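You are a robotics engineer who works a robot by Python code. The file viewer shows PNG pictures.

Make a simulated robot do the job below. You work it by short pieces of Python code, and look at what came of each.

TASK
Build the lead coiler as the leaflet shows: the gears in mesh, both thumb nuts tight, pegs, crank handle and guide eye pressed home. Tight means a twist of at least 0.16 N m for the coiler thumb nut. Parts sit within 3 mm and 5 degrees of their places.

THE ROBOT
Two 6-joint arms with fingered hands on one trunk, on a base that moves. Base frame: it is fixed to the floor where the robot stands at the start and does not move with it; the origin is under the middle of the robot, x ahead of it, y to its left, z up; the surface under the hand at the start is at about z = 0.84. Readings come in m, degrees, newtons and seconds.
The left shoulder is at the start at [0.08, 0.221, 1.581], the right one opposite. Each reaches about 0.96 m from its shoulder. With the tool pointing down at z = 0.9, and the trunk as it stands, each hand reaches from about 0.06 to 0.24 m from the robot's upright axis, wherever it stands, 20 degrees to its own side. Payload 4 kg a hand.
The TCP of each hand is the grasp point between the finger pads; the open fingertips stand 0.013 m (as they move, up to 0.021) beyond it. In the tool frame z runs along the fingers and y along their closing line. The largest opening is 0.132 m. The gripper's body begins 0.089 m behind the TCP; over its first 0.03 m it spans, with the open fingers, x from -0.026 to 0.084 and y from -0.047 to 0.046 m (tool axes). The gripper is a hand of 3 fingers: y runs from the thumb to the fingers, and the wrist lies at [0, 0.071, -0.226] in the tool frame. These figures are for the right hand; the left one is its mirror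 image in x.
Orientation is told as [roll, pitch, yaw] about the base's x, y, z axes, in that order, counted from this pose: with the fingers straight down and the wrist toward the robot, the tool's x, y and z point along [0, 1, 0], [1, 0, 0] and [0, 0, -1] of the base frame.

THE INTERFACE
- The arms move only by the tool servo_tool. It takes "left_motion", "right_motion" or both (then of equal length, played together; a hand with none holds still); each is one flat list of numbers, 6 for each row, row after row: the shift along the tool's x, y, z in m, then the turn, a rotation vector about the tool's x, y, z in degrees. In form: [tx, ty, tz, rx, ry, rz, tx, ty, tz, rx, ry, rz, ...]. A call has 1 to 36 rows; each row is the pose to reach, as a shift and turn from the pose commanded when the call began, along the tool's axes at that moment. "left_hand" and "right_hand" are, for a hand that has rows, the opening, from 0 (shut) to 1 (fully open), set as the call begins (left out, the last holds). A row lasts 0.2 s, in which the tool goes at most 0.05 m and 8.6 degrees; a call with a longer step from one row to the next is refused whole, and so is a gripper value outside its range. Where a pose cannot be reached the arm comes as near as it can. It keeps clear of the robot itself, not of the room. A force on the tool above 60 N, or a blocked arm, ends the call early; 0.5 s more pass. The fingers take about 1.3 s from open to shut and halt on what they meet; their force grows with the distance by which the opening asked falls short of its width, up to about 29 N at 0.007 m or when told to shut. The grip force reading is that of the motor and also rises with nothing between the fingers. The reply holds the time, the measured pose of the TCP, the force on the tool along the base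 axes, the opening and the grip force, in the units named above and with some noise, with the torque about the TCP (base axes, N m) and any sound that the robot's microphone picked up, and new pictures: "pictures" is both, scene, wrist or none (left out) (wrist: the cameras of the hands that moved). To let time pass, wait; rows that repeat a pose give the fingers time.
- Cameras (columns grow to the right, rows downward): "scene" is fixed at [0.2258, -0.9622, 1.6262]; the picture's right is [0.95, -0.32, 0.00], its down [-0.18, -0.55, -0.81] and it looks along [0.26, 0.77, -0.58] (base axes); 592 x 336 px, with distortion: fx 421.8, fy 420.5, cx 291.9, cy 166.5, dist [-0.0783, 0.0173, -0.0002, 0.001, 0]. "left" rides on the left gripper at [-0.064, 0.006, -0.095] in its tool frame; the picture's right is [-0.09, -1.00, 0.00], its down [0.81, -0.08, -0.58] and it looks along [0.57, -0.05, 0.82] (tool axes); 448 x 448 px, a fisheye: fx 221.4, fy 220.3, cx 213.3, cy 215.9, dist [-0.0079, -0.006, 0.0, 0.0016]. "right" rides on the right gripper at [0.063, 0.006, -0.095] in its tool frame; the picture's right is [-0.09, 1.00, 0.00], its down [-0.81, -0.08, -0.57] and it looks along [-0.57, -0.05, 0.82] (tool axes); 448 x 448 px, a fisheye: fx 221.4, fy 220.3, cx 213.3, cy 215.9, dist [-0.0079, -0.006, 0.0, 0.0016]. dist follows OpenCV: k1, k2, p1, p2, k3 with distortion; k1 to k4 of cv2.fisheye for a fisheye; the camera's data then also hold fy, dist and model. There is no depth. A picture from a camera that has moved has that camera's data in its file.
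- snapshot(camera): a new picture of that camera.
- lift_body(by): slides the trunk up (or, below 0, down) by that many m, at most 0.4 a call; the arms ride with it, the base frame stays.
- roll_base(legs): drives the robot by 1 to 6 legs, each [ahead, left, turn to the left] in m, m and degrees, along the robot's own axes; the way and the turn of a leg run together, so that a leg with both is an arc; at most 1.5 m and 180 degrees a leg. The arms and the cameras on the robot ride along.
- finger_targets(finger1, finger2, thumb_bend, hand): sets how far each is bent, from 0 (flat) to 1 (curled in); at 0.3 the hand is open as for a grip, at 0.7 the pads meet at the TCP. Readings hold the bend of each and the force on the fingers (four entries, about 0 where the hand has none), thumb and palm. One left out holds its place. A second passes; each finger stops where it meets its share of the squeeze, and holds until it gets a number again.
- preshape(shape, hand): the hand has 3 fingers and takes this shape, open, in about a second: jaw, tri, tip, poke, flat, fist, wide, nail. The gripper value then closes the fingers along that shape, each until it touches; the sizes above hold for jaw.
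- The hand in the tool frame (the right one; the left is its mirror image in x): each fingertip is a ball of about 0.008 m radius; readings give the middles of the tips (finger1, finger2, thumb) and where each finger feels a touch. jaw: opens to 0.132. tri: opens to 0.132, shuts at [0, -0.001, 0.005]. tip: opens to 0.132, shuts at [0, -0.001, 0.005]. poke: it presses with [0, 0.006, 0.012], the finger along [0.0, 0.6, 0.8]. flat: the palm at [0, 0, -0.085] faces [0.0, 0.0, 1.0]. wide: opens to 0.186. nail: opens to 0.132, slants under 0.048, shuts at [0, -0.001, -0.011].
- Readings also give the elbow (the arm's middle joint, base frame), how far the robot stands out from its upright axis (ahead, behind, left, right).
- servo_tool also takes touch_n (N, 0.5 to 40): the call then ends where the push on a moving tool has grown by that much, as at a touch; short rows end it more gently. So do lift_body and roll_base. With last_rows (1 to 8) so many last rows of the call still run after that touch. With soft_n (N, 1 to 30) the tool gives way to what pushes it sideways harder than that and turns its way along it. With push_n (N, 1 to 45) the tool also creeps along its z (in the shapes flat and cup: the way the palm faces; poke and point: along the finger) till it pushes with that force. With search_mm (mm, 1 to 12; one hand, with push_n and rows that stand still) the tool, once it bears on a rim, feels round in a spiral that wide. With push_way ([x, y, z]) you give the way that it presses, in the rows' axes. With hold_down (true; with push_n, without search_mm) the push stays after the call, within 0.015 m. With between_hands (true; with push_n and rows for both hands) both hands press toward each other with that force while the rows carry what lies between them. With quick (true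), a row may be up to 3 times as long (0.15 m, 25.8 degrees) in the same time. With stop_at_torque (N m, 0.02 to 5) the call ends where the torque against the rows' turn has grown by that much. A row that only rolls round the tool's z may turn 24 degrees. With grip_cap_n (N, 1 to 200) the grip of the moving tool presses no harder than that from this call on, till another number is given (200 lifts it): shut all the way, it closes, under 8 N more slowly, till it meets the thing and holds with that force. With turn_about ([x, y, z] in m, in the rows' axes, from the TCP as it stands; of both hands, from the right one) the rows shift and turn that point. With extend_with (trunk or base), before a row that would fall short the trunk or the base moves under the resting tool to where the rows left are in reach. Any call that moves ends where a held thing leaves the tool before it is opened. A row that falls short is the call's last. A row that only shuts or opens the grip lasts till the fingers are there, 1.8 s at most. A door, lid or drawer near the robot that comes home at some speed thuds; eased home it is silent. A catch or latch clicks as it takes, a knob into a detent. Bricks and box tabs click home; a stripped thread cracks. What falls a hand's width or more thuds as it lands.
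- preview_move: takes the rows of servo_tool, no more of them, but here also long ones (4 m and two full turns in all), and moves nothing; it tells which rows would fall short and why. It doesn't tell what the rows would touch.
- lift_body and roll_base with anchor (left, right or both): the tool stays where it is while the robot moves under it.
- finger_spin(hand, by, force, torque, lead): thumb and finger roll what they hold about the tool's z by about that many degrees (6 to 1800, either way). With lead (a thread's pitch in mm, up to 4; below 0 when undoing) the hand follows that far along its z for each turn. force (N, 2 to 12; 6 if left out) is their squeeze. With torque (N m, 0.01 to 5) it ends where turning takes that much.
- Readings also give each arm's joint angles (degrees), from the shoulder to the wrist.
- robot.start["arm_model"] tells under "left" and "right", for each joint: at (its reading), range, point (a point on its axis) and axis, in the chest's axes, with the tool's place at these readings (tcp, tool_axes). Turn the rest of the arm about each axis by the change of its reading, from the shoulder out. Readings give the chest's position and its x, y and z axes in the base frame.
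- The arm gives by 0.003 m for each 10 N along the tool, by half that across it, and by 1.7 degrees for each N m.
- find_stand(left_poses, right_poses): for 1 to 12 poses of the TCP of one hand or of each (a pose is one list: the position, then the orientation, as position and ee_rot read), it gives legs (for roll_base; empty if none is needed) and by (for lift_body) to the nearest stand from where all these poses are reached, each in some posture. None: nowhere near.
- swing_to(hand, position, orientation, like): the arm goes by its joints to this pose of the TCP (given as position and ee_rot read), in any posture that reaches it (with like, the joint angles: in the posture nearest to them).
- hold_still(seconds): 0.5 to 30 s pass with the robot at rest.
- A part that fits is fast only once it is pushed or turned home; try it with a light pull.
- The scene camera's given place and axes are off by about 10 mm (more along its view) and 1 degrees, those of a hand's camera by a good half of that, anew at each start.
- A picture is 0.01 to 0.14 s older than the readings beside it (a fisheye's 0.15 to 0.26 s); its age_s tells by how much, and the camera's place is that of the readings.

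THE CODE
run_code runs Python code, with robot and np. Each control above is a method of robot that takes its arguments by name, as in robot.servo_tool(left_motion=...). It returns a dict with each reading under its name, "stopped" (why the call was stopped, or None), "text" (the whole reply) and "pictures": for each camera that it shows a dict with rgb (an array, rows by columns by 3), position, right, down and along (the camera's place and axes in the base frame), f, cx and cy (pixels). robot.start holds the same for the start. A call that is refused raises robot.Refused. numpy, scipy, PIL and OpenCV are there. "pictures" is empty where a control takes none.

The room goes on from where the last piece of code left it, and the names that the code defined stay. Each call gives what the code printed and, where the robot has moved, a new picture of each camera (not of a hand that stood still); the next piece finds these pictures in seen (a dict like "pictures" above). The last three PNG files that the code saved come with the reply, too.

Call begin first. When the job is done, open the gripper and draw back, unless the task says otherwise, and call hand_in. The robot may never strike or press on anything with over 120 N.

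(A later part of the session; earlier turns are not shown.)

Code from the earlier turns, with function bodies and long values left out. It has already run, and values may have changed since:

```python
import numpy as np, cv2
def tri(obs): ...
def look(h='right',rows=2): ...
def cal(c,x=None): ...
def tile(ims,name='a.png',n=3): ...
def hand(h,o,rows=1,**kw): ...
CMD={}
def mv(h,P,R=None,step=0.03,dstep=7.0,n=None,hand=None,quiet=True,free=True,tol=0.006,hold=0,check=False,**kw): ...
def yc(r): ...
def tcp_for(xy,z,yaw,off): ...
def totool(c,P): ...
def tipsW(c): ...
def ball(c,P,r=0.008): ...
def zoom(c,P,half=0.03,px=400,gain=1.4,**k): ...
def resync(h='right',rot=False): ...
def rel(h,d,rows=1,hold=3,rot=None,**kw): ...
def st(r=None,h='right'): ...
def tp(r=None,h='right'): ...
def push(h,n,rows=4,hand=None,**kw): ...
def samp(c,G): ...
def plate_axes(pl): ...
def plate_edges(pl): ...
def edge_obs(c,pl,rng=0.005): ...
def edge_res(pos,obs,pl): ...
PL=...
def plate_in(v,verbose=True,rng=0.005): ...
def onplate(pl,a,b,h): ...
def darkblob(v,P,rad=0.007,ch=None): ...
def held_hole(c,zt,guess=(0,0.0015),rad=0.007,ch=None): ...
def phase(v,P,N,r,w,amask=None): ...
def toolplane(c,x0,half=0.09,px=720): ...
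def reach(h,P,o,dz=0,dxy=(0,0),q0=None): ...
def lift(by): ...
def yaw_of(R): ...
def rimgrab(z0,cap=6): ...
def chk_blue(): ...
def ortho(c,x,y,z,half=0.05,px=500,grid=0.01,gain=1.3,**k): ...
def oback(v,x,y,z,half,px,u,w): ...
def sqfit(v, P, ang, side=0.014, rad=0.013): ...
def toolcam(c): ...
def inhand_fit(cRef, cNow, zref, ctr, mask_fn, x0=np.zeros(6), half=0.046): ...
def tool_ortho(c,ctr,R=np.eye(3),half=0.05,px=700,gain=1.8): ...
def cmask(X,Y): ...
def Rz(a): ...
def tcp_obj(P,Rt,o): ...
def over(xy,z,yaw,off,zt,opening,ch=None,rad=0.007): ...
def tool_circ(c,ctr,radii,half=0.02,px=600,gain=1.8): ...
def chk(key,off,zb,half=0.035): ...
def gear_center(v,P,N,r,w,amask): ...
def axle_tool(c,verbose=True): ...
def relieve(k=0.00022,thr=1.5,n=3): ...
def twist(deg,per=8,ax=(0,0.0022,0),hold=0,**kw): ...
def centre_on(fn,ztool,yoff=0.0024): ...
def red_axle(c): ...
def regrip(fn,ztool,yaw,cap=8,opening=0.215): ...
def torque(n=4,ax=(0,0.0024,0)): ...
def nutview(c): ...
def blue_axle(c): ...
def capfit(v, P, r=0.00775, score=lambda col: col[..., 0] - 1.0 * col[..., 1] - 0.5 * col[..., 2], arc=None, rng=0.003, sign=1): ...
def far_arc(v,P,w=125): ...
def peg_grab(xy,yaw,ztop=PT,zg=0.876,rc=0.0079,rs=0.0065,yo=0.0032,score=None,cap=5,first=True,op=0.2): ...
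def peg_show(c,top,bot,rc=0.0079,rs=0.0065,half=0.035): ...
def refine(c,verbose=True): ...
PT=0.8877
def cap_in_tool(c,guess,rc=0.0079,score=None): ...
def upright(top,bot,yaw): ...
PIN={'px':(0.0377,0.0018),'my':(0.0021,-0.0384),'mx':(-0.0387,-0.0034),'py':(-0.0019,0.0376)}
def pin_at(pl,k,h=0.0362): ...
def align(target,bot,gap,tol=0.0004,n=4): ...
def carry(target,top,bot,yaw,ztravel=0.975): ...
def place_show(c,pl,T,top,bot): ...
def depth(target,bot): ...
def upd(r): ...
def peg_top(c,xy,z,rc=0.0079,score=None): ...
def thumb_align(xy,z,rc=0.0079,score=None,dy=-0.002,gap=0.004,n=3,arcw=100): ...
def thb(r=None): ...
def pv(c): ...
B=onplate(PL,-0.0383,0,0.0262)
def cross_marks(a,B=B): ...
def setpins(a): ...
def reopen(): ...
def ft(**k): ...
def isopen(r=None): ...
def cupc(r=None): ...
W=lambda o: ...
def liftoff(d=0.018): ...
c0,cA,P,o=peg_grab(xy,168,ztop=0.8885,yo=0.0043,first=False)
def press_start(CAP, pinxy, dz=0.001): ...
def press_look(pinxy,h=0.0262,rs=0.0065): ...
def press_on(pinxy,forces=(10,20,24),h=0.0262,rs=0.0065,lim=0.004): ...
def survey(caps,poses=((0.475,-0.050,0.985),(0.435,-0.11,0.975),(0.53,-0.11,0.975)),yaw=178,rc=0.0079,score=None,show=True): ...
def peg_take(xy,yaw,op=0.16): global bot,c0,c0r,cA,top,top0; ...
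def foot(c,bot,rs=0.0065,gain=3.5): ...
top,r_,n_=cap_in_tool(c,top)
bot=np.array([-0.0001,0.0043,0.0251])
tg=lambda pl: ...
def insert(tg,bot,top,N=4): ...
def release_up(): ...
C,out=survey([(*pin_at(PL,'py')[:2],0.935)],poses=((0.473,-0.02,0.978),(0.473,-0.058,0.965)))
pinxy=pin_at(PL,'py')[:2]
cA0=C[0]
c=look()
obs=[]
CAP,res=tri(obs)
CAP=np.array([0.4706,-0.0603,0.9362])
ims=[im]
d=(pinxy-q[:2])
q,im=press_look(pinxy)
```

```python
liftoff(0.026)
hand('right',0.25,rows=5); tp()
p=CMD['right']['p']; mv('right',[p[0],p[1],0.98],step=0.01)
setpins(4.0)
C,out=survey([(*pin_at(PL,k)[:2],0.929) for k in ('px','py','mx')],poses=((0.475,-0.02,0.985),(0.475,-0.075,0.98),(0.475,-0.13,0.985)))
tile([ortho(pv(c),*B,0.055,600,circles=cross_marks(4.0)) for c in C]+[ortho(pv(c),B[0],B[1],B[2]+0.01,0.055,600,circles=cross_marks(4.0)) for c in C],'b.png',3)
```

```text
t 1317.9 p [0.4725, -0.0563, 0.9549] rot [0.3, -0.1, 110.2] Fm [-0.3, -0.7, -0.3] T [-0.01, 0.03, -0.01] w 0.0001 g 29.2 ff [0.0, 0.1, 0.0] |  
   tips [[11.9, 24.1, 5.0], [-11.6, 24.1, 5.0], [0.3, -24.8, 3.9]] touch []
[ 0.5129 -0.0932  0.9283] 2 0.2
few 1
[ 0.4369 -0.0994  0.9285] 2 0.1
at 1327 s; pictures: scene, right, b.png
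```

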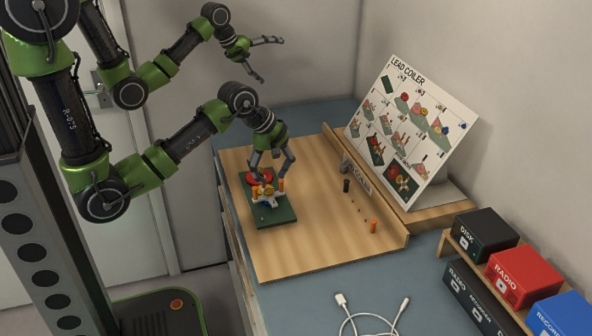

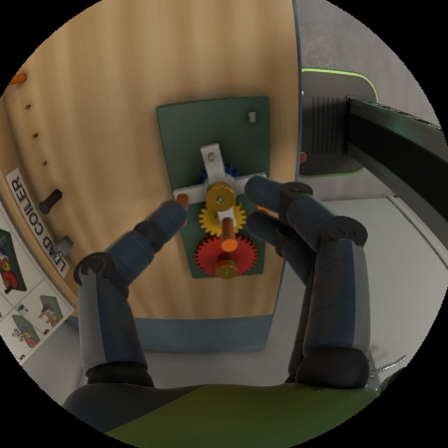

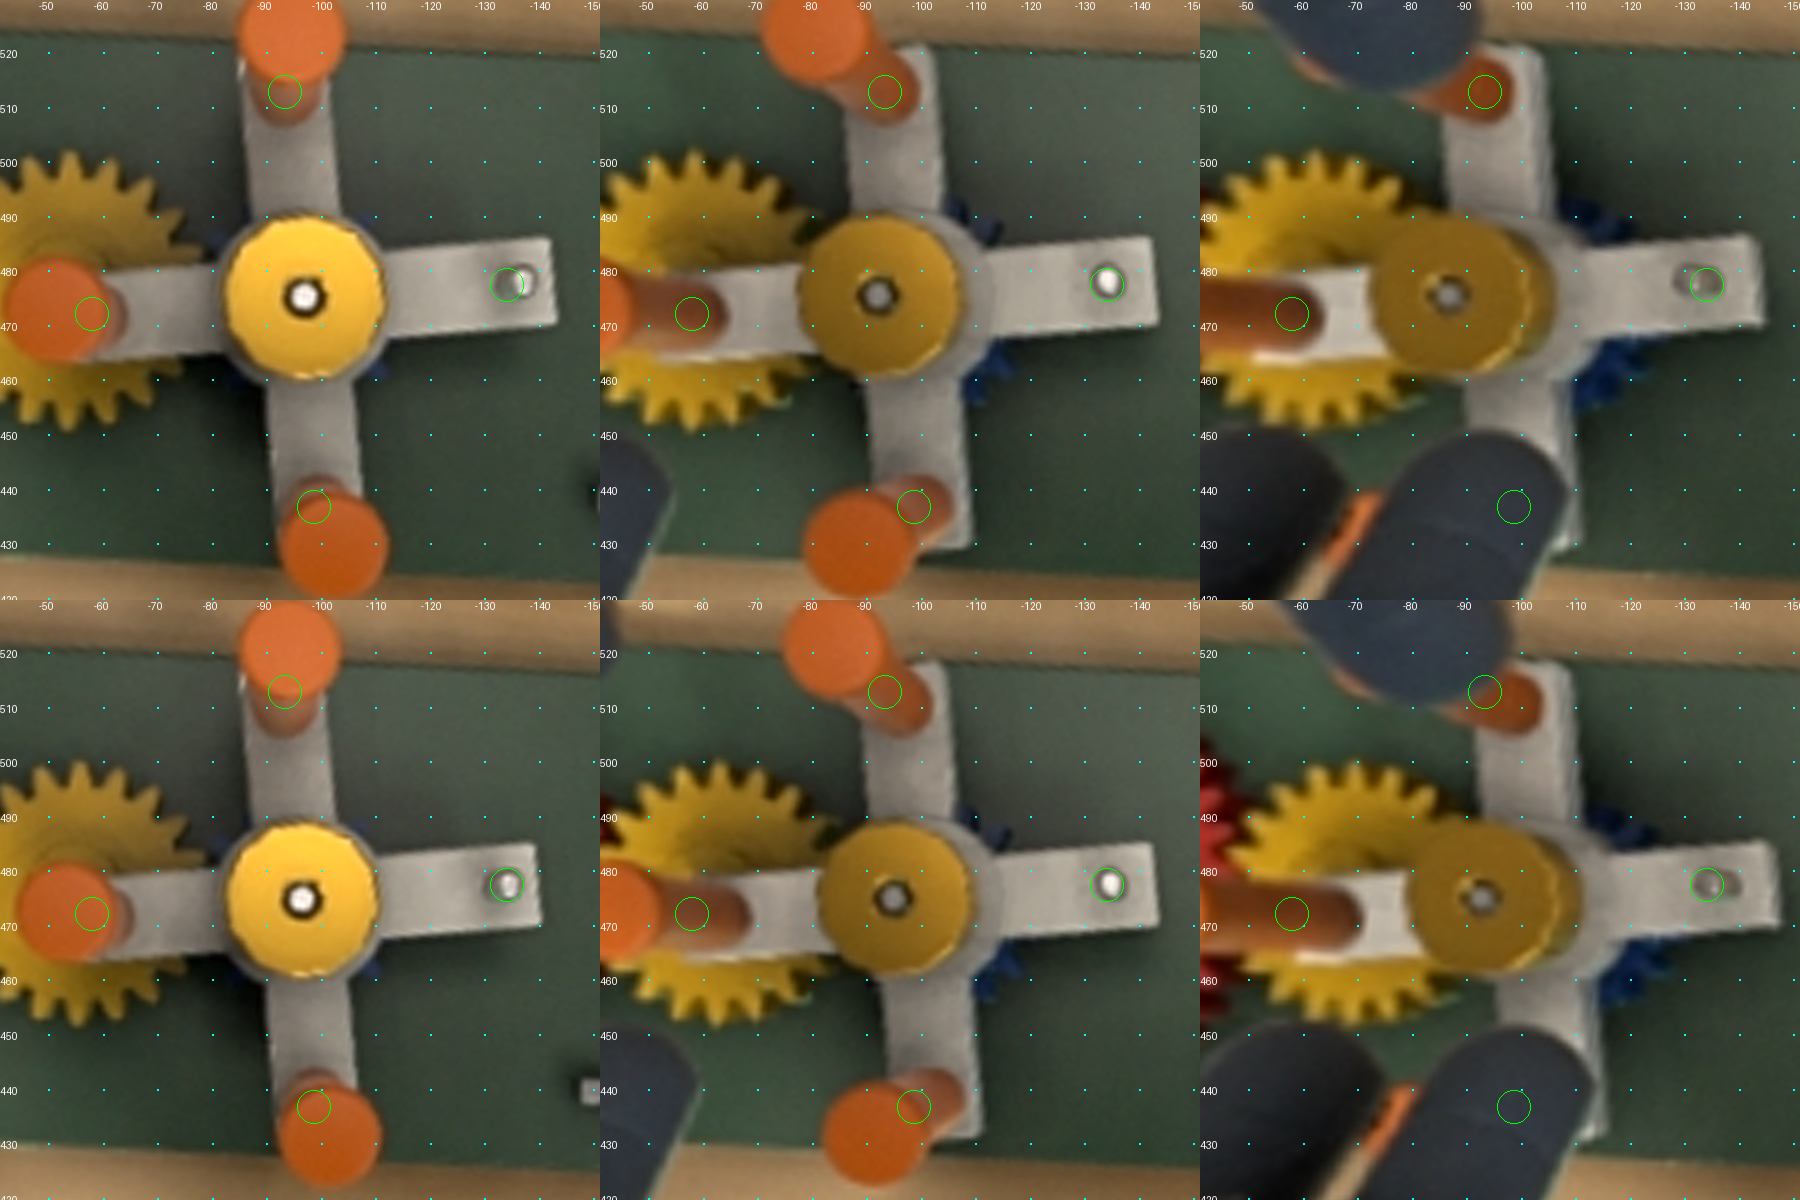

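```python
setpins(4.3); PIN['my']=(0.0028,-0.0384)
peg_take((0.6965,-0.283),155)
zt=-0.0121
top0b,r_,n_=cap_in_tool(c0,[0,0.0043,c0['tp'][2]-0.0011-PT]); print(top0b, c0['tp'])
tile([foot(c0,bot),foot(cA,bot)],'a.png',2)
```

```text
seen [ 0.697  -0.2842  0.8885] 7.95 34 [-0.7  3.3 23.3]
  seen [ 0.6961 -0.2838  0.8885] 7.79 34 [  0.6   5.4 -13. ]
  seen [ 0.697  -0.282   0.8885] 7.79 34 [ -0.3   4.5 -12.8]
t 1340.3 p [0.701, -0.2842, 0.8757] rot [0.0, 0.0, 155.0] Fm [0.17, -0.01, 0.05] T [0.02, 0.02, -0.02] w 0.0024 g 4.9 ff [3.2, 2.5, 4.8] |  
   tips [[12.3, 9.6, 5.0], [-12.4, 8.0, 4.3], [0.2, -8.8, 4.1]] touch [[5.9, 6.8, 4.9], [-6.1, 6.6, 5.0], [0.0, -1.7, 3.8]]
t 1340.8 p [0.701, -0.2842, 0.8757] rot [0.0, 0.0, 155.0] Fm [-0.1, -0.24, 0.03] T [0.05, 0.05, -0.01] w 0.0024 g 5.2 ff [3.3, 2.6, 4.8] |  
  refine 5 [ 0.11 -1.8  -1.25] 0.04
[-0.      0.0046 -0.0132] [-0.0001  0.0046  0.024 ] 0.007702186268733228 30
gripped [ 0.      0.0049 -0.0132] 0.007741509074174633 30
[-0.0002  0.0046 -0.0131] [ 0.701  -0.2842  0.8757]
at 1341 s; pictures: scene, right, b.png, a.png
```

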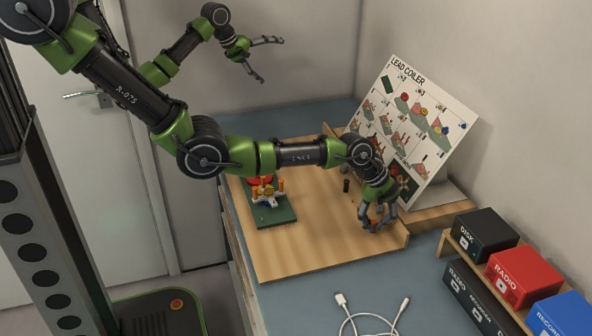

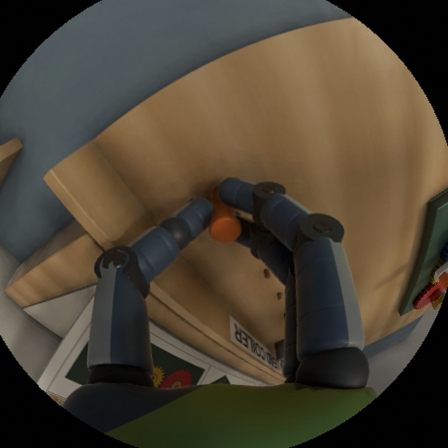

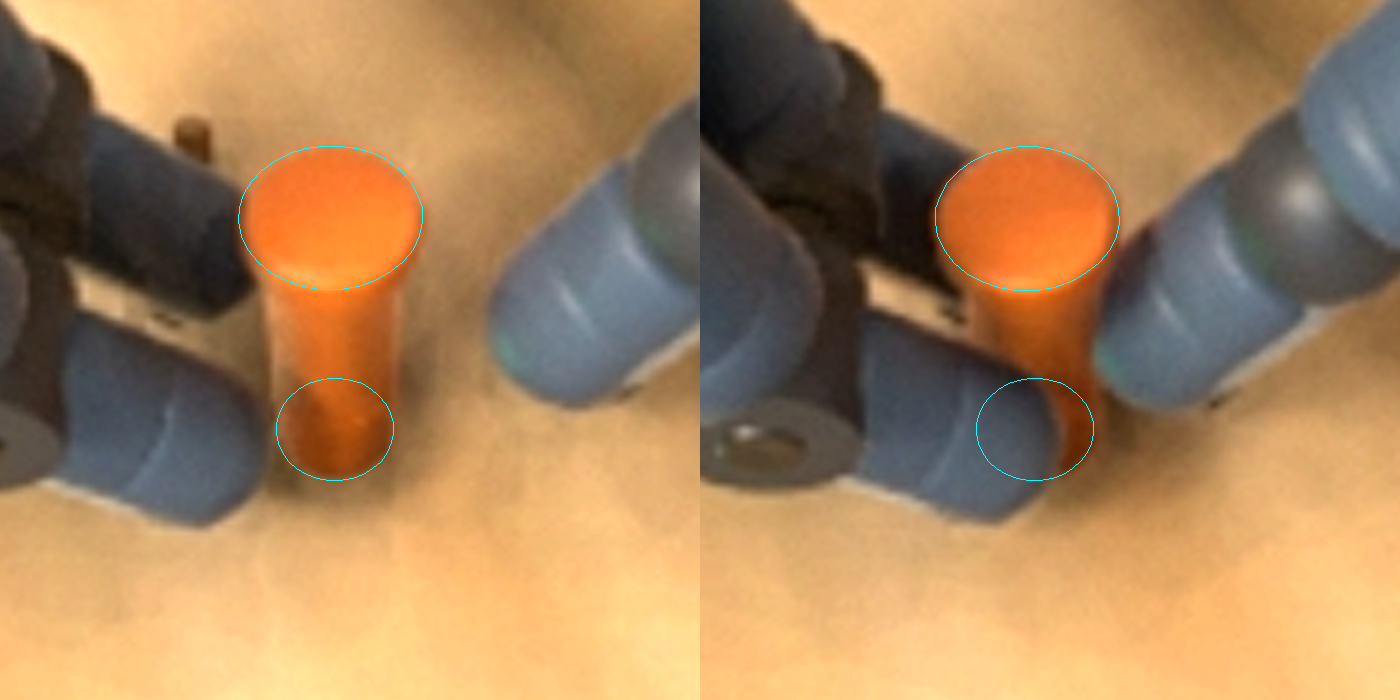

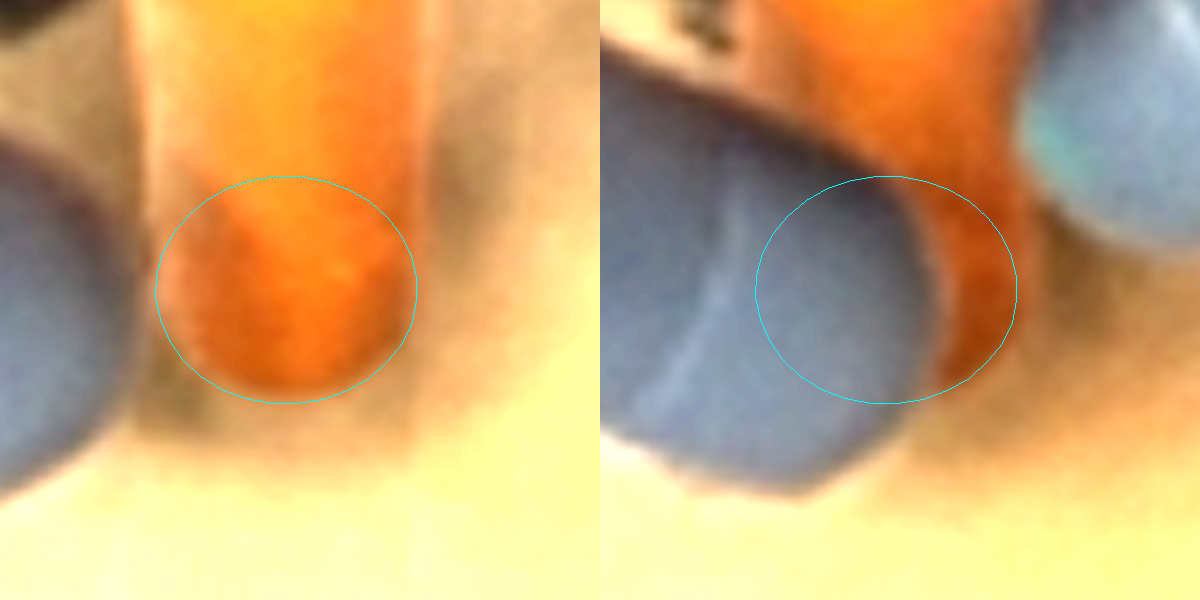

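```python
r=rel('right',[0,0,0.014],rows=4,hold=1); st(); tp()
c=look(); top,r_,n_=cap_in_tool(c,top); print('lifted',np.round(top*1000,1),r_,n_)
im0=foot(c,bot)
tg=lambda pl: pin_at(pl,'my')
carry(tg,top,bot,178)
c,v,pl,T,e=align(tg,bot,0.003)
tile([im0.resize((700,700)),foot(c,bot,gain=2.5).resize((700,700))]+place_show(c,pl,T,top,bot),'b.png',2)
```

```text
t 1342.0 p [0.6991, -0.286, 0.8879] rot [0.0, 0.0, 155.0] Fm [-0.4, 0.7, -0.1] T [0.01, -0.01, -0.01] w 0.0024 g 5.1 ff [3.2, 2.5, 4.8] |  
   tips [[12.3, 9.6, 5.0], [-12.4, 8.0, 4.3], [0.2, -8.8, 4.1]] touch [[6.1, 7.1, 5.0], [-5.8, 7.0, 4.8], [-0.6, -1.5, 4.6]]
lifted [  0.1   4.9 -13.2] 0.007775219929020996 30
  plate d [-0.76  1.48 -0.1  -0.  ] n [5, 24, 26, 37] med 0.05
  err mm [-0.5   0.72 -8.42]
  plate d [-0.21  0.1  -0.01  0.04] n [5, 24, 27, 36] med 0.05
  err mm [ 0.57 -0.35 -2.27]
  plate d [ 0.42 -0.67 -0.1   0.55] n [5, 24, 28, 36] med 0.05
  err mm [-0.14  0.26 -3.86]
at 1352 s; pictures: scene, right, b.png
```

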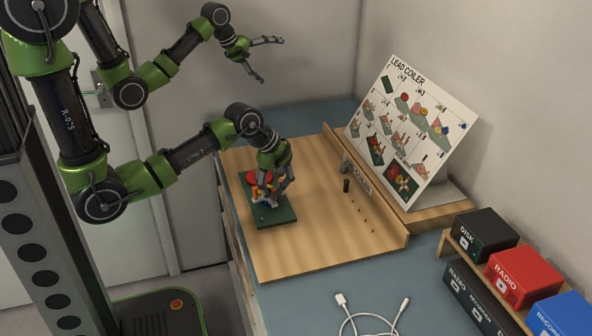

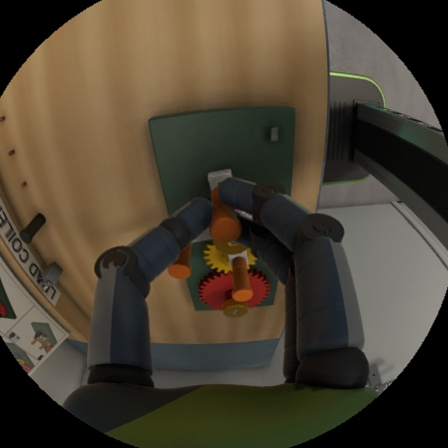

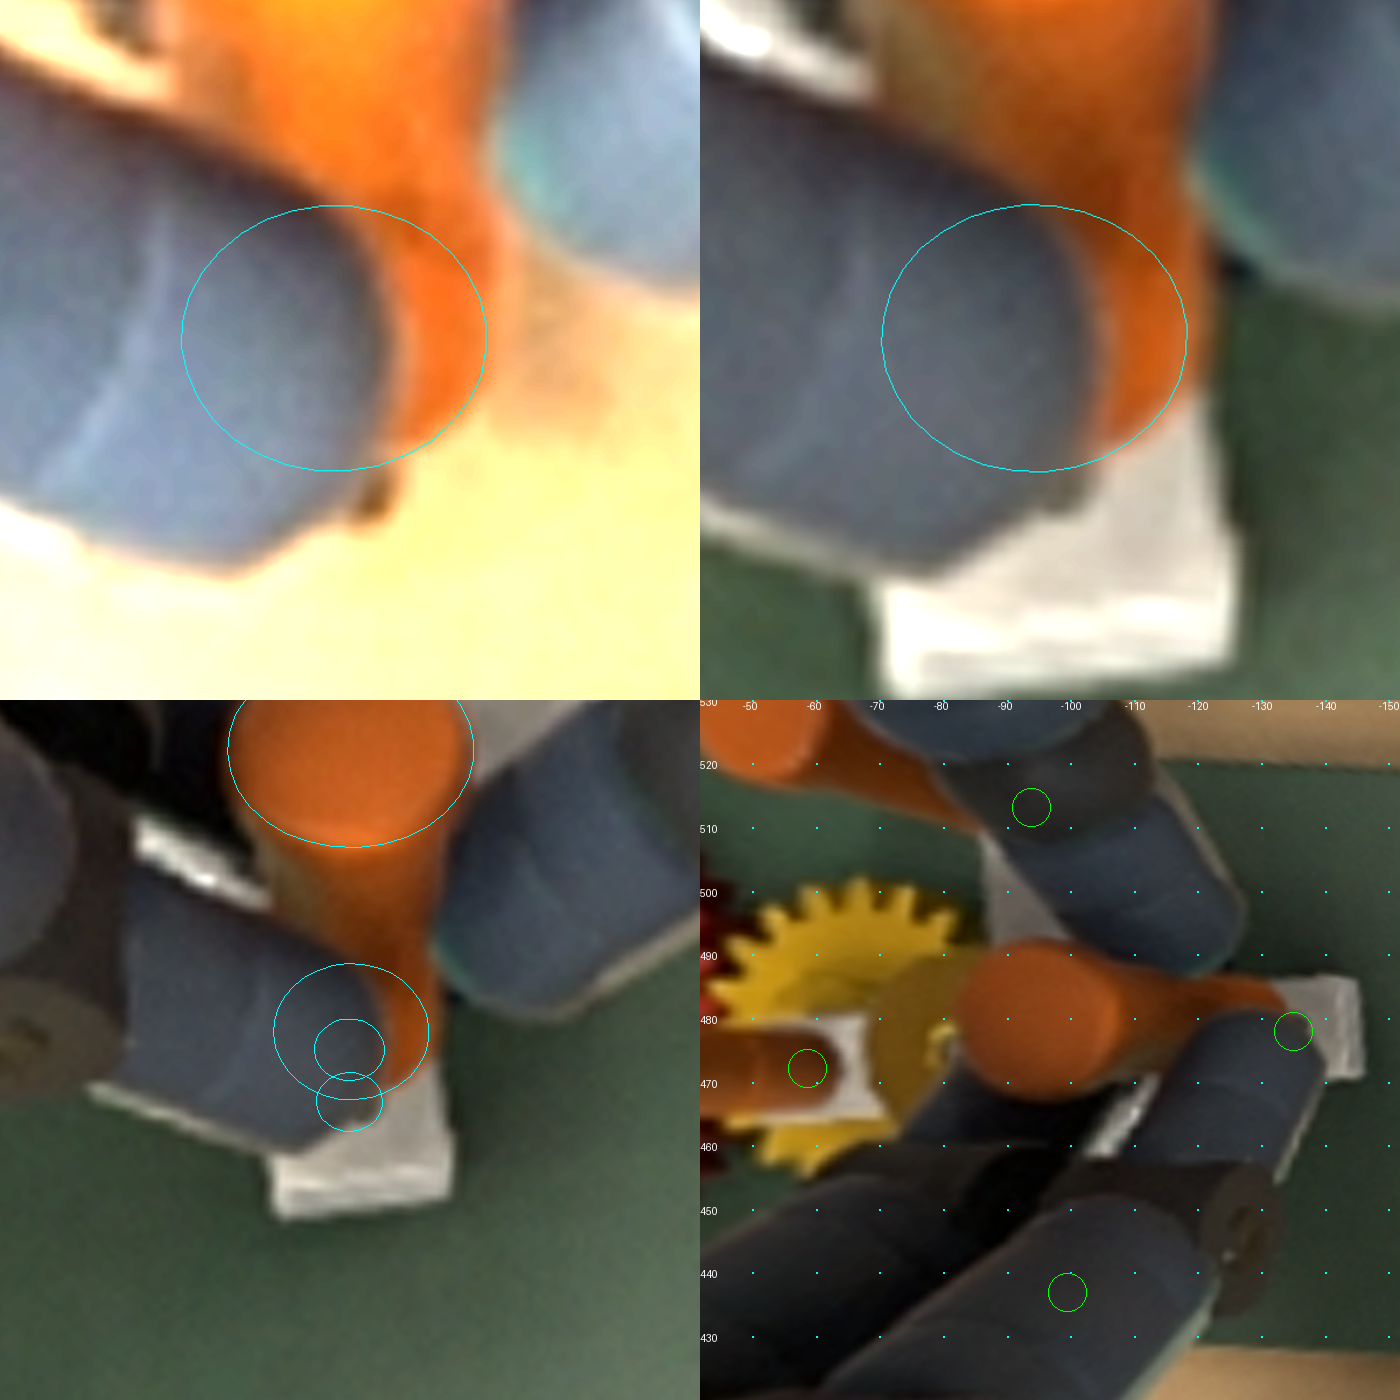

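```python
bot=np.array([0.0001,0.0042,0.024])
c,pl,T,e=insert(tg,bot,top)
tile([foot(c,bot,gain=2.5).resize((700,700))]+place_show(c,pl,T,top,bot)[:1],'b.png',2)
```

```text
err mm / depth [-0.56  0.46 -3.75]
t 1355.1 p [0.4816, -0.1341, 0.9235] rot [0.6, -0.4, 177.8] Fm [-0.2, -0.9, -0.7] T [-0.01, 0.0, 0.0] w 0.0028 g 4.9 ff [3.4, 2.9, 4.9] | stopped in row 9 (right hand): the force on the tool changed by as much as was asked; the commanded pose now l 
  err mm / depth [-0.47  0.49  2.48]
t 1356.9 p [0.4825, -0.1337, 0.9224] rot [0.6, -0.2, 177.8] Fm [0.14, -0.39, 2.51] T [-0.01, 0.02, -0.01] w 0.0027 g 4.6 ff [3.7, 2.9, 5.2] |  
   tips [[12.3, 9.6, 5.0], [-12.8, 7.4, 4.8], [0.2, -8.8, 4.1]] touch [[5.7, 6.8, 4.5], [-5.7, 6.6, 4.6], [-0.4, -2.2, 3.7]]
  err mm / depth [-0.7   0.29  3.89]
t 1357.4 p [0.4825, -0.1337, 0.9224] rot [0.6, -0.2, 177.8] Fm [-0.62, -0.23, 3.04] T [-0.02, 0.01, 0.02] w 0.0027 g 5.4 ff [3.7, 2.9, 5.3] |
at 1357 s; pictures: scene, right, b.png
```

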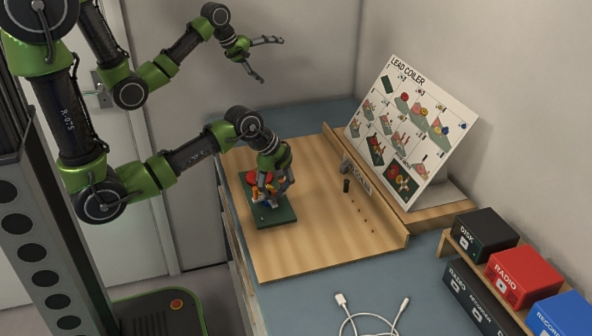

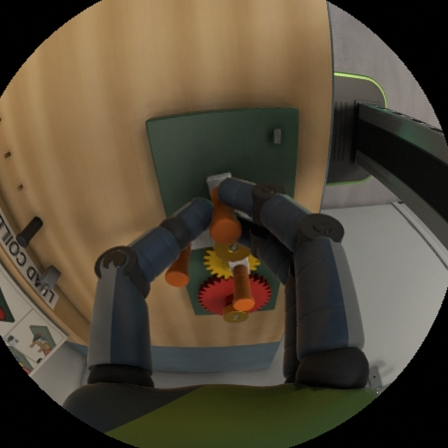

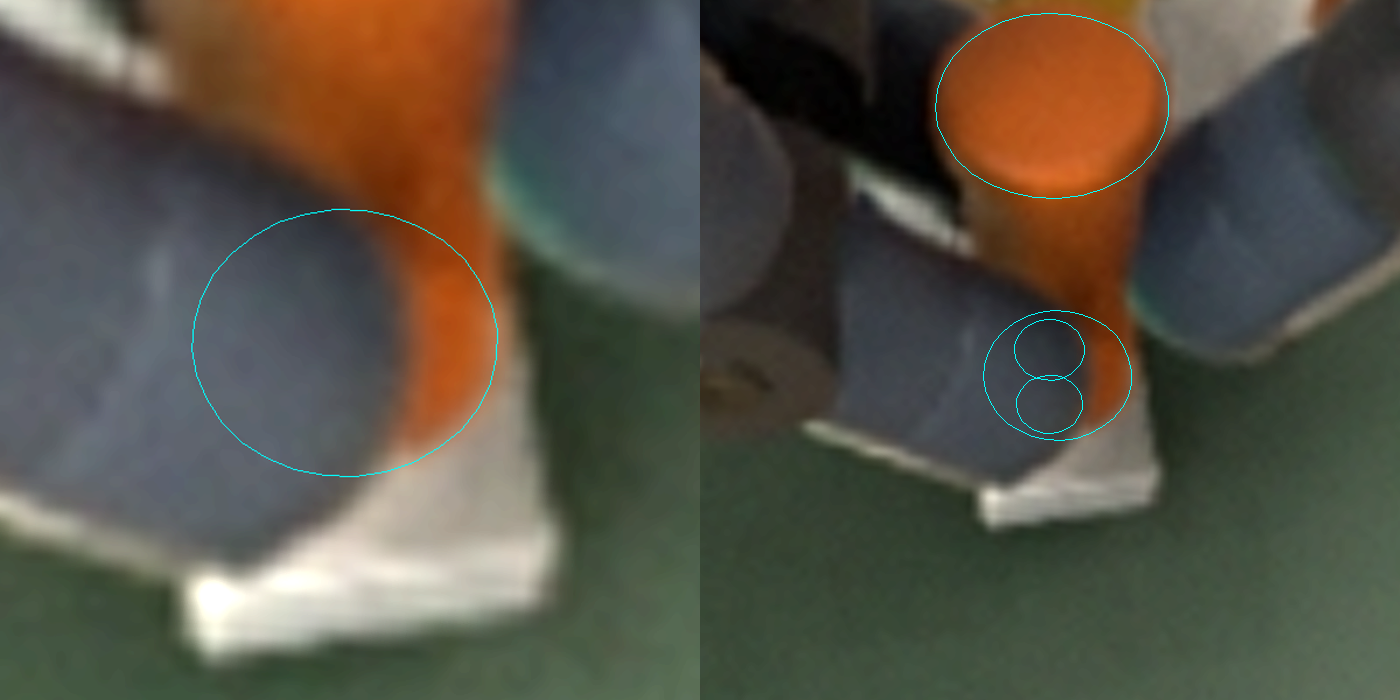

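```python
r=push('right',5,rows=5); st(r)
c,pl,T,e=depth(tg,bot)
assert e[2]>0.0035
release_up()
pinxy=pin_at(PL,'my')[:2]
mv('right',[0.4775,-0.085,0.98],[0,0,178],step=0.015,check=True); cA0=look()
mv('right',[0.4775,-0.134,0.968],[0,0,108],step=0.015,check=True); c=look()
obs=[]
for cc in (cA0,c):
    ob,P,r_,n_=peg_top(cc,pinxy,0.9355); obs.append(ob); print(P,round(r_*1000,2),n_)
CAP,res=tri(obs); print(CAP,res,pinxy)
tile([zoom(cal(c),[*pinxy,0.915],0.04,600,gain=1.8),ortho(pv(cA0),*B,0.055,600,circles=cross_marks(4.3)),ortho(pv(c),*B,0.055,600,circles=cross_marks(4.3))],'b.png',3)
```

```text
t 1358.6 p [0.4817, -0.1329, 0.9201] rot [0.6, -0.2, 177.8] Fm [0.23, -0.56, 3.43] T [-0.03, 0.01, -0.01] w 0.0027 g 4.8 ff [3.9, 2.9, 5.2] |  
  err mm / depth [-0.99  0.08  5.08]
t 1359.9 p [0.4817, -0.133, 0.92] rot [0.6, -0.2, 177.8] Fm [0.07, -0.41, 4.32] T [0.02, 0.06, 0.01] w 0.0027 g 4.9 ff [3.8, 3.1, 5.1] |  
t 1361.5 p [0.4819, -0.1334, 0.9194] rot [0.6, -0.5, 177.7] Fm [-0.1, -0.14, 1.06] T [-0.02, 0.02, -0.01] w 0.013 g 0.0 ff [0.1, 0.1, 0.1] |  
   tips [[12.2, 13.8, 5.1], [-12.0, 14.3, 4.8], [-0.3, -14.7, 3.8]] touch []
t 1363.9 p [0.4826, -0.1326, 0.9236] rot [0.6, -0.5, 177.7] Fm [-0.1, -0.11, 0.05] T [-0.04, -0.01, 0.02] w 0.0288 g 0.0 ff [0.0, 0.1, 0.0] |  
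   tips [[12.1, 21.8, 4.7], [-11.4, 22.2, 4.7], [0.4, -23.3, 4.6]] touch []
[ 0.4788 -0.1319  0.9355] 7.9 32
[ 0.4787 -0.1319  0.9355] 7.97 32
[ 0.4788 -0.1318  0.9354] [array([-0., -0.]), array([0., 0.])] [ 0.4776 -0.1343]
at 1371 s; pictures: scene, right, b.png
```

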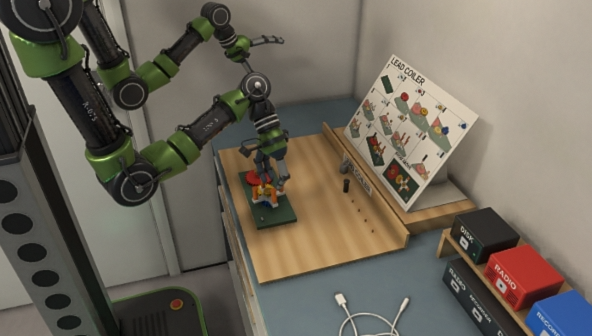

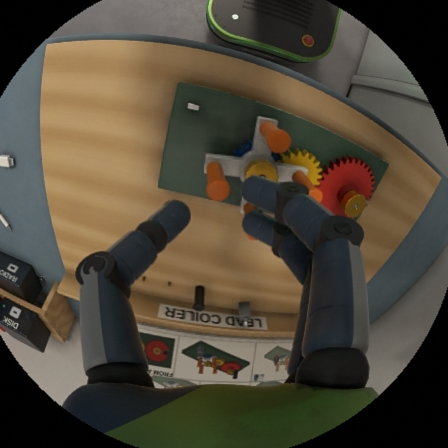

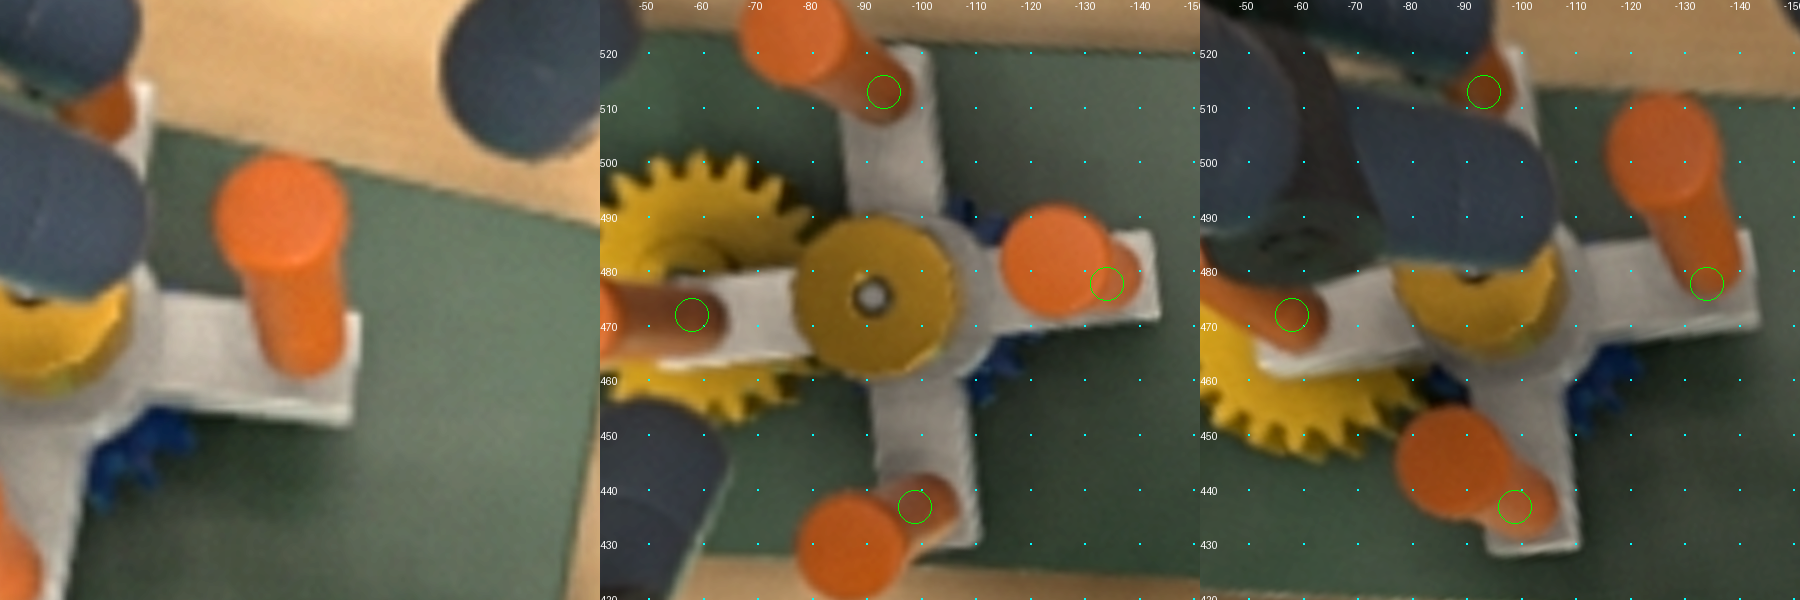

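```python
setpins(5.8); pinxy=pin_at(PL,'my')[:2]; print(pinxy)
q,im=press_start(CAP,pinxy); ims=[im]
d=(pinxy-q[:2]); rel('right',[d[0],d[1],0],rows=2,hold=1); st()
q,im=press_look(pinxy); ims.append(im)
assert np.hypot(*(q[:2]-pinxy))<0.002 and abs(q[2]-0.935)<0.002
ims+=press_on(pinxy)
tile(ims,'b.png',3)
```

```text
[ 0.4786 -0.1339]
   tips [[11.9, 0.0, 3.1], [-11.9, 0.3, 2.5], [0.4, 1.3, -0.4]] touch []
  err [  1.4   1.8 -20. ]
  err [ 0.3  0.7 -1.7]
t 1375.9 p [0.4789, -0.1329, 0.9477] rot [-0.2, 0.0, 108.2] Fm [0.19, -0.37, 1.21] T [-0.01, -0.02, 0.0] w 0.0 g 29.2 ff [0.0, 0.0, 0.1] |  
   tips [[11.9, 0.0, 3.1], [-12.1, -1.2, 2.0], [0.4, 1.3, -0.4]] touch []
  tip in plate frame [ 0.4779 -0.1327  0.9355] off pin [-0.7  1.2] F [0.2, -0.6, 3.2]
t 1376.9 p [0.4782, -0.1333, 0.947] rot [-0.2, 0.0, 108.2] Fm [0.5, 0.1, 1.9] T [-0.04, 0.02, -0.03] w 0.0 g 29.1 ff [0.0, 0.0, 0.0] |  
  tip in plate frame [ 0.4791 -0.1338  0.9354] off pin [0.5 0.1] F [0.8, 0.4, 2.0]
t 1379.4 p [0.4792, -0.1335, 0.944] rot [-0.3, 0.0, 108.2] Fm [0.02, -0.52, 6.85] T [-0.01, -0.01, -0.01] w 0.0 g 29.1 ff [0.1, 0.1, 0.0] |  
   tips [[11.9, 0.0, 3.1], [-12.2, -0.9, 2.1], [0.4, 1.3, -0.4]] touch []
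  tip in plate frame [ 0.4791 -0.1337  0.9327] off pin [0.5 0.2] F [-0.7, -1.3, 10.1]
   EXTRA {'heard': 'snap'}
t 1381.3 p [0.4782, -0.1331, 0.9389] rot [-0.4, 0.1, 108.0] Fm [-1.27, -1.28, 14.17] T [-0.01, 0.1, -0.01] w 0.0 g 29.5 ff [0.1, 0.1, 35.1] |  {'heard': 'snap'}
   tips [[11.9, 0.0, 3.1], [-12.2, -1.8, 2.7], [0.0, 1.8, -0.7]] touch [None, None, [0.8, 2.0, 3.3]]
  tip in plate frame [ 0.4793 -0.1343  0.9275] off pin [ 0.7 -0.4] F [-2.1, -2.3, 21.0]
t 1383.1 p [0.4787, -0.1332, 0.9385] rot [-0.4, 0.1, 108.1] Fm [-2.64, -2.49, 22.78] T [-0.03, 0.14, -0.01] w 0.0 g 28.9 ff [0.1, 0.0, 38.5] |  
   tips [[11.9, 0.0, 3.1], [-12.2, -1.8, 2.7], [0.0, 1.8, -0.7]] touch [None, None, [1.4, 1.8, 2.9]]
  tip in plate frame [ 0.4797 -0.1343  0.9273] off pin [ 1.1 -0.4] F [-3.1, -2.6, 22.2]
at 1383 s; pictures: scene, right, b.png
```

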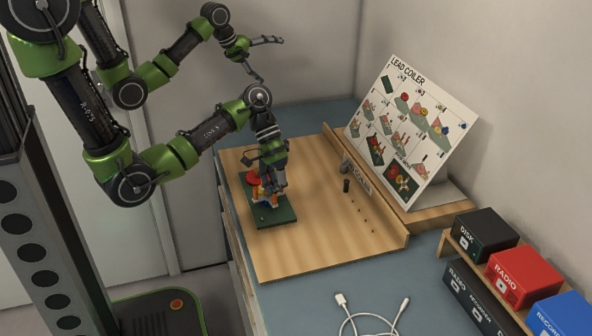

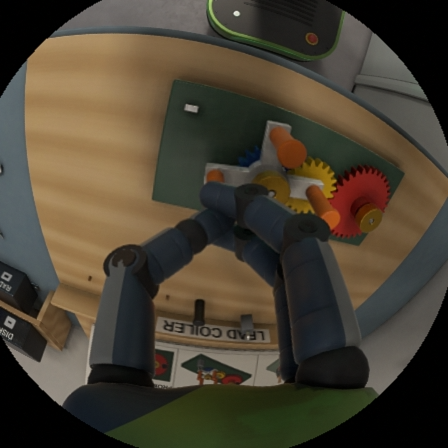

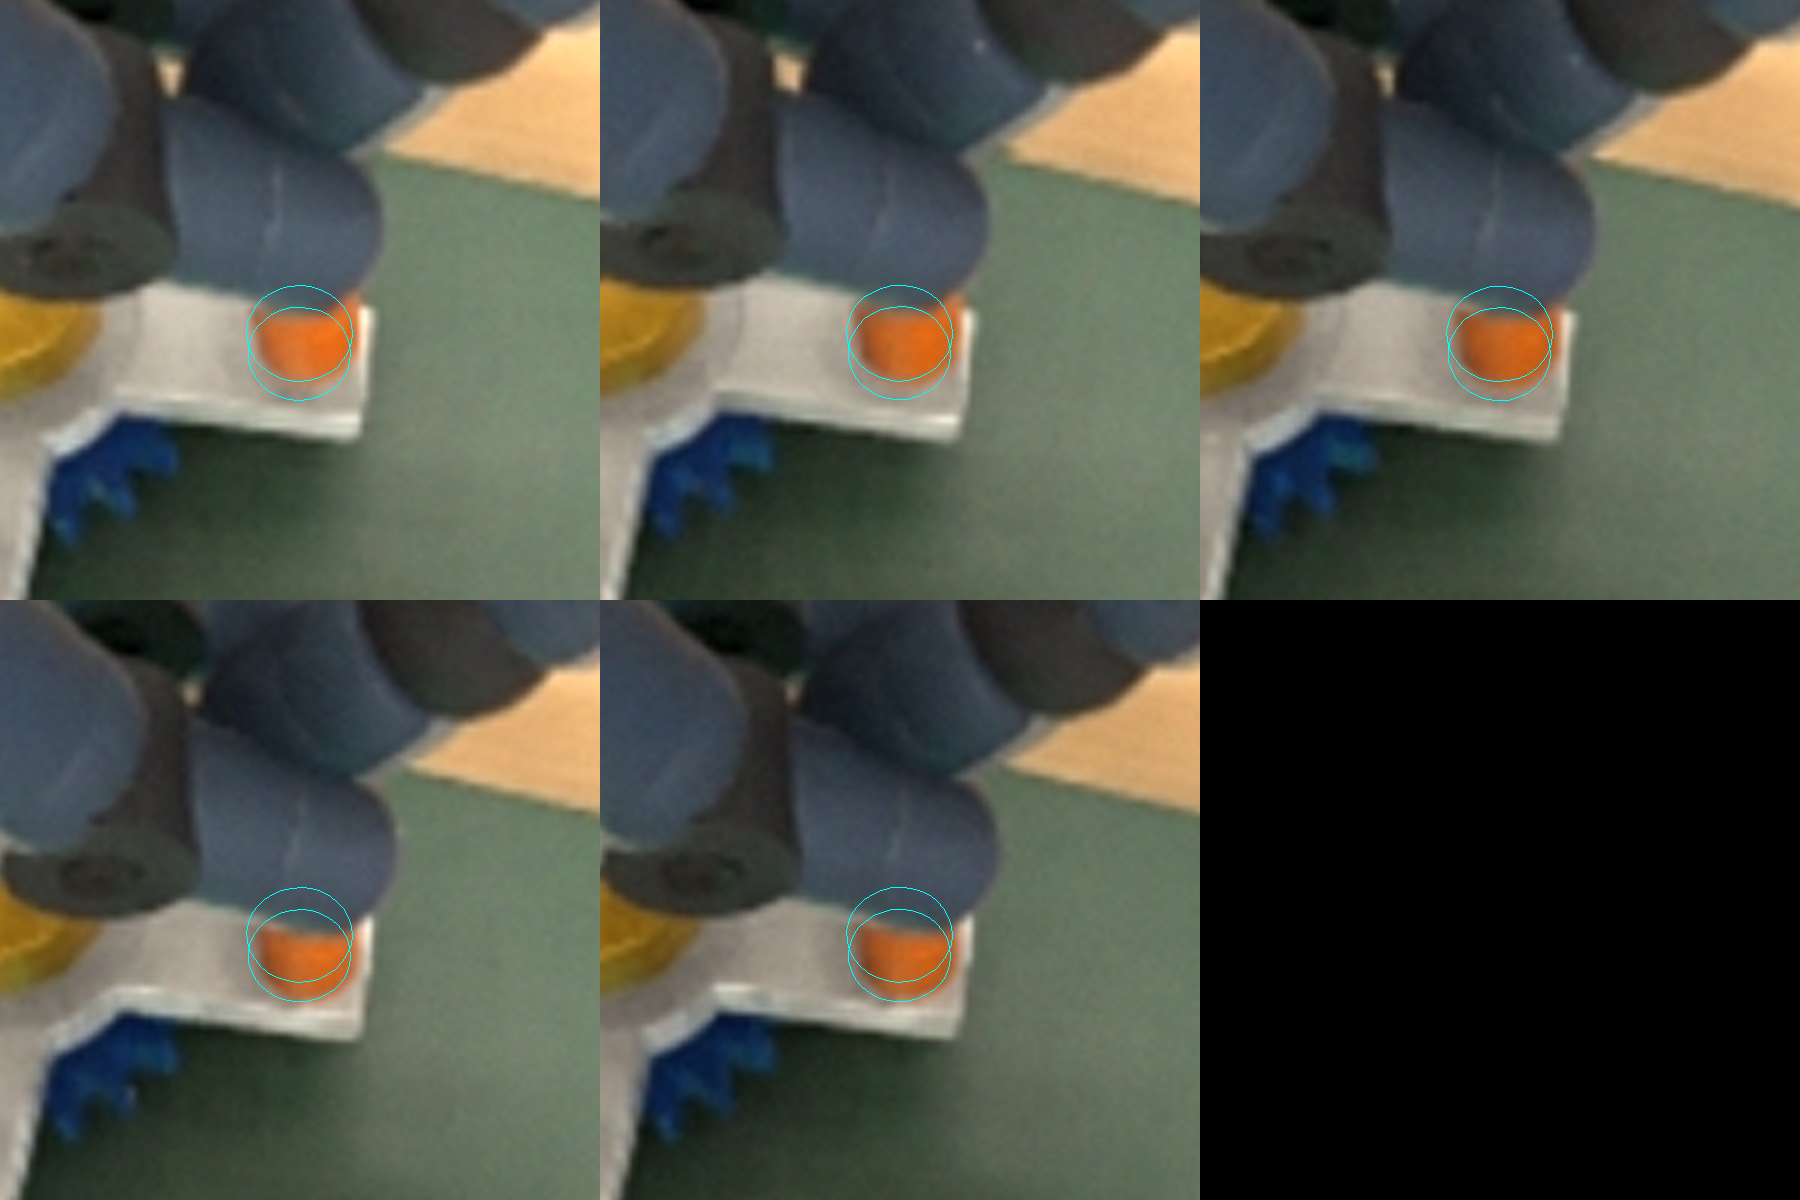

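```python
liftoff(0.026)
p=CMD['right']['p']; mv('right',[p[0],p[1],0.975],step=0.01)
hand('right',0.25,rows=5); tp()
C,out=survey([(*pin_at(PL,k)[:2],0.929) for k in ('px','py','mx','my')],poses=((0.475,-0.075,0.98),(0.475,-0.02,0.985),(0.52,-0.04,0.98)))
CAP=out[0]; pinxy=CAP[:2]
mv('right',[CAP[0],CAP[1],0.96],[0,0,178],step=0.015,check=True)
q,im=press_start(CAP,pinxy); ims=[im]
ims+=press_on(pinxy,(15,24))
tile(ims,'b.png',3)
```

```text
t 1384.8 p [0.4785, -0.1346, 0.9552] rot [-0.1, -0.1, 108.2] Fm [1.6, 0.3, -0.1] T [0.0, 0.01, -0.03] w 0.0 g 29.3 ff [0.1, 0.0, 0.0] |  
   tips [[12.3, 25.0, 5.6], [-12.2, 23.5, 6.1], [0.4, -25.4, 4.1]] touch []
[ 0.5125 -0.0903  0.9284] 3 0.3
[ 0.4689 -0.0584  0.9289] 2 0.1
[ 0.4372 -0.102   0.9293] 3 0.1
[ 0.4806 -0.133   0.929 ] 3 0.1
   tips [[11.4, 1.3, 2.6], [-12.4, -1.6, 3.0], [0.1, 0.9, -0.4]] touch []
  err [ -0.1  -0.4 -19.2]
  err [-0.5  0.4 -1.8]
t 1400.9 p [0.513, -0.0905, 0.9414] rot [0.0, 0.1, 178.0] Fm [0.82, 0.07, 1.86] T [-0.03, -0.03, 0.0] w 0.0 g 28.8 ff [0.1, 0.0, 0.0] |  
   tips [[13.2, 0.4, 0.9], [-12.4, -1.6, 3.0], [0.1, 0.9, -0.4]] touch []
  tip in plate frame [ 0.513  -0.0911  0.9295] off pin [ 0.5 -0.8] F [1.4, -0.4, 3.4]
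t 1402.9 p [0.5131, -0.0903, 0.9408] rot [0.1, 0.4, 178.0] Fm [0.67, -0.9, 11.9] T [-0.06, -0.03, -0.03] w 0.0 g 29.0 ff [0.1, 0.0, 0.1] |  
   tips [[13.2, 0.4, 0.9], [-12.4, -1.6, 3.0], [0.1, 0.9, -0.4]] touch []
  tip in plate frame [ 0.5138 -0.0906  0.9289] off pin [ 1.3 -0.3] F [1.0, -2.2, 14.6]
t 1404.9 p [0.5154, -0.0908, 0.9398] rot [0.1, 0.6, 178.0] Fm [0.97, -1.82, 21.56] T [-0.08, 0.06, 0.03] w 0.0 g 29.1 ff [0.0, 0.0, 39.8] |  
   tips [[12.7, -0.9, 2.3], [-11.8, -1.6, 2.6], [0.0, 1.8, -1.0]] touch [None, None, [1.0, 2.9, 3.3]]
  tip in plate frame [ 0.5151 -0.0906  0.9277] off pin [ 2.6 -0.3] F [2.0, -2.1, 24.2]
at 1405 s; pictures: scene, right, b.png
```

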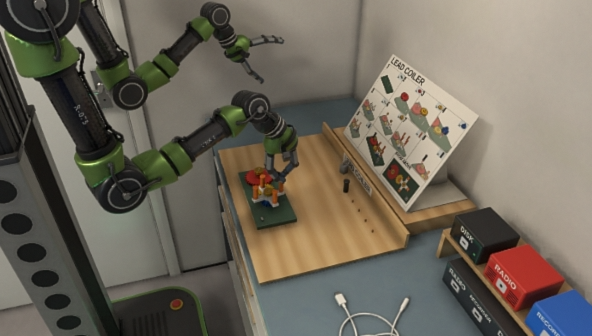

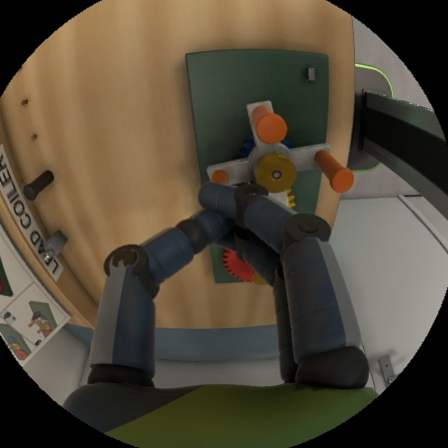

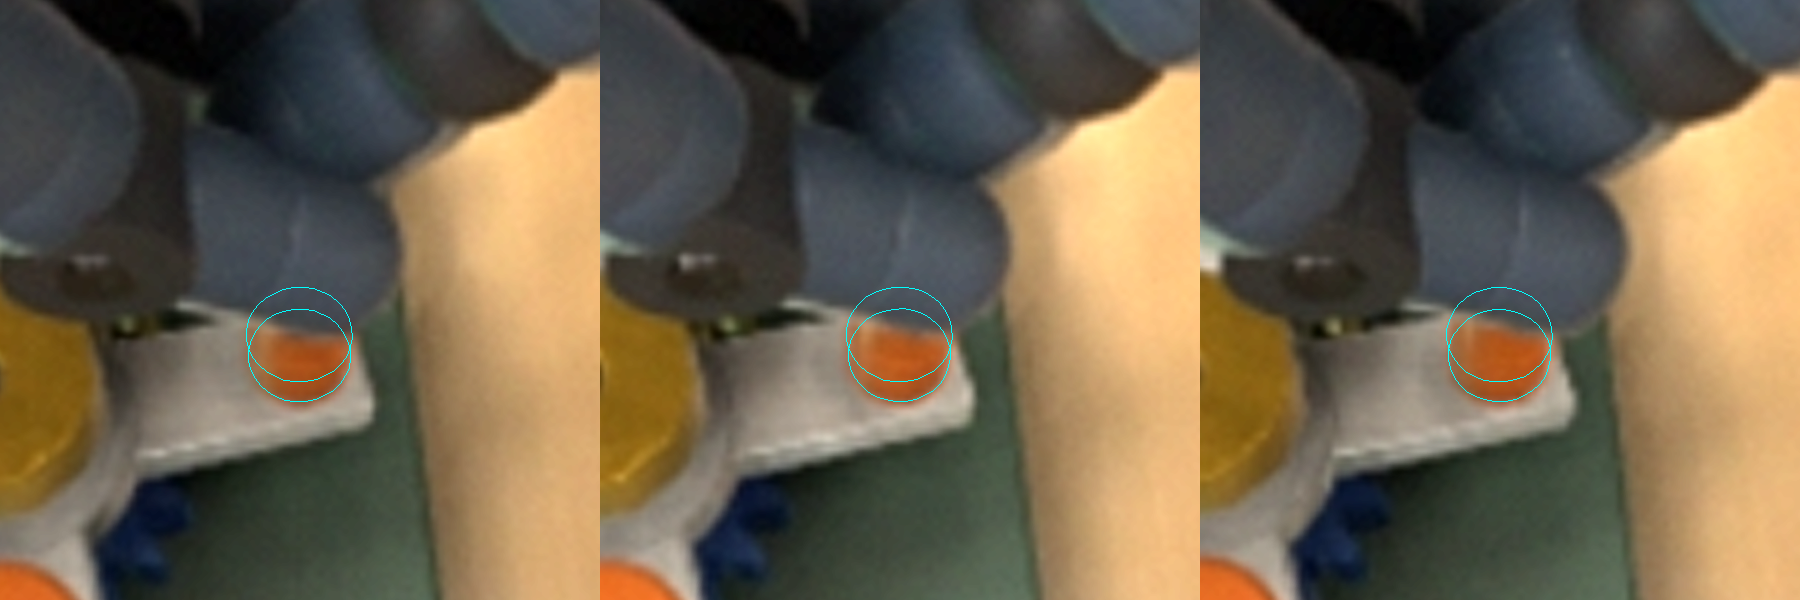

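```python
liftoff(0.026)
p=CMD['right']['p']; mv('right',[p[0],p[1],0.975],step=0.01)
hand('right',0.3,rows=5); tp()
CR=[]
for P,yw in (((0.48,0.02,0.975),178),((0.48,0.075,0.96),178),((0.52,0.07,0.96),178),((0.48,0.045,0.96),125)):
    mv('right',P,[0,0,yw],step=0.02,check=True); CR.append(look())
RA=onplate(PL,0.0722,0,0.010); print(RA)
tile([ortho(pv(c),RA[0],RA[1]+0.012,RA[2],0.04,450) for c in CR]+[ortho(pv(c),RA[0],RA[1]+0.012,RA[2]+0.010,0.04,450) for c in CR],'b.png',4)
```

```text
t 1406.5 p [0.5132, -0.0917, 0.9547] rot [0.0, 0.0, 178.0] Fm [0.5, 0.2, -0.7] T [-0.01, 0.03, 0.01] w 0.0 g 28.9 ff [0.0, 0.0, 0.0] |  
   tips [[12.2, 27.2, 5.1], [-11.9, 27.2, 5.7], [-0.4, -29.3, 4.1]] touch []
[0.4798 0.0145 0.8753]
at 1418 s; pictures: scene, right, b.png
```

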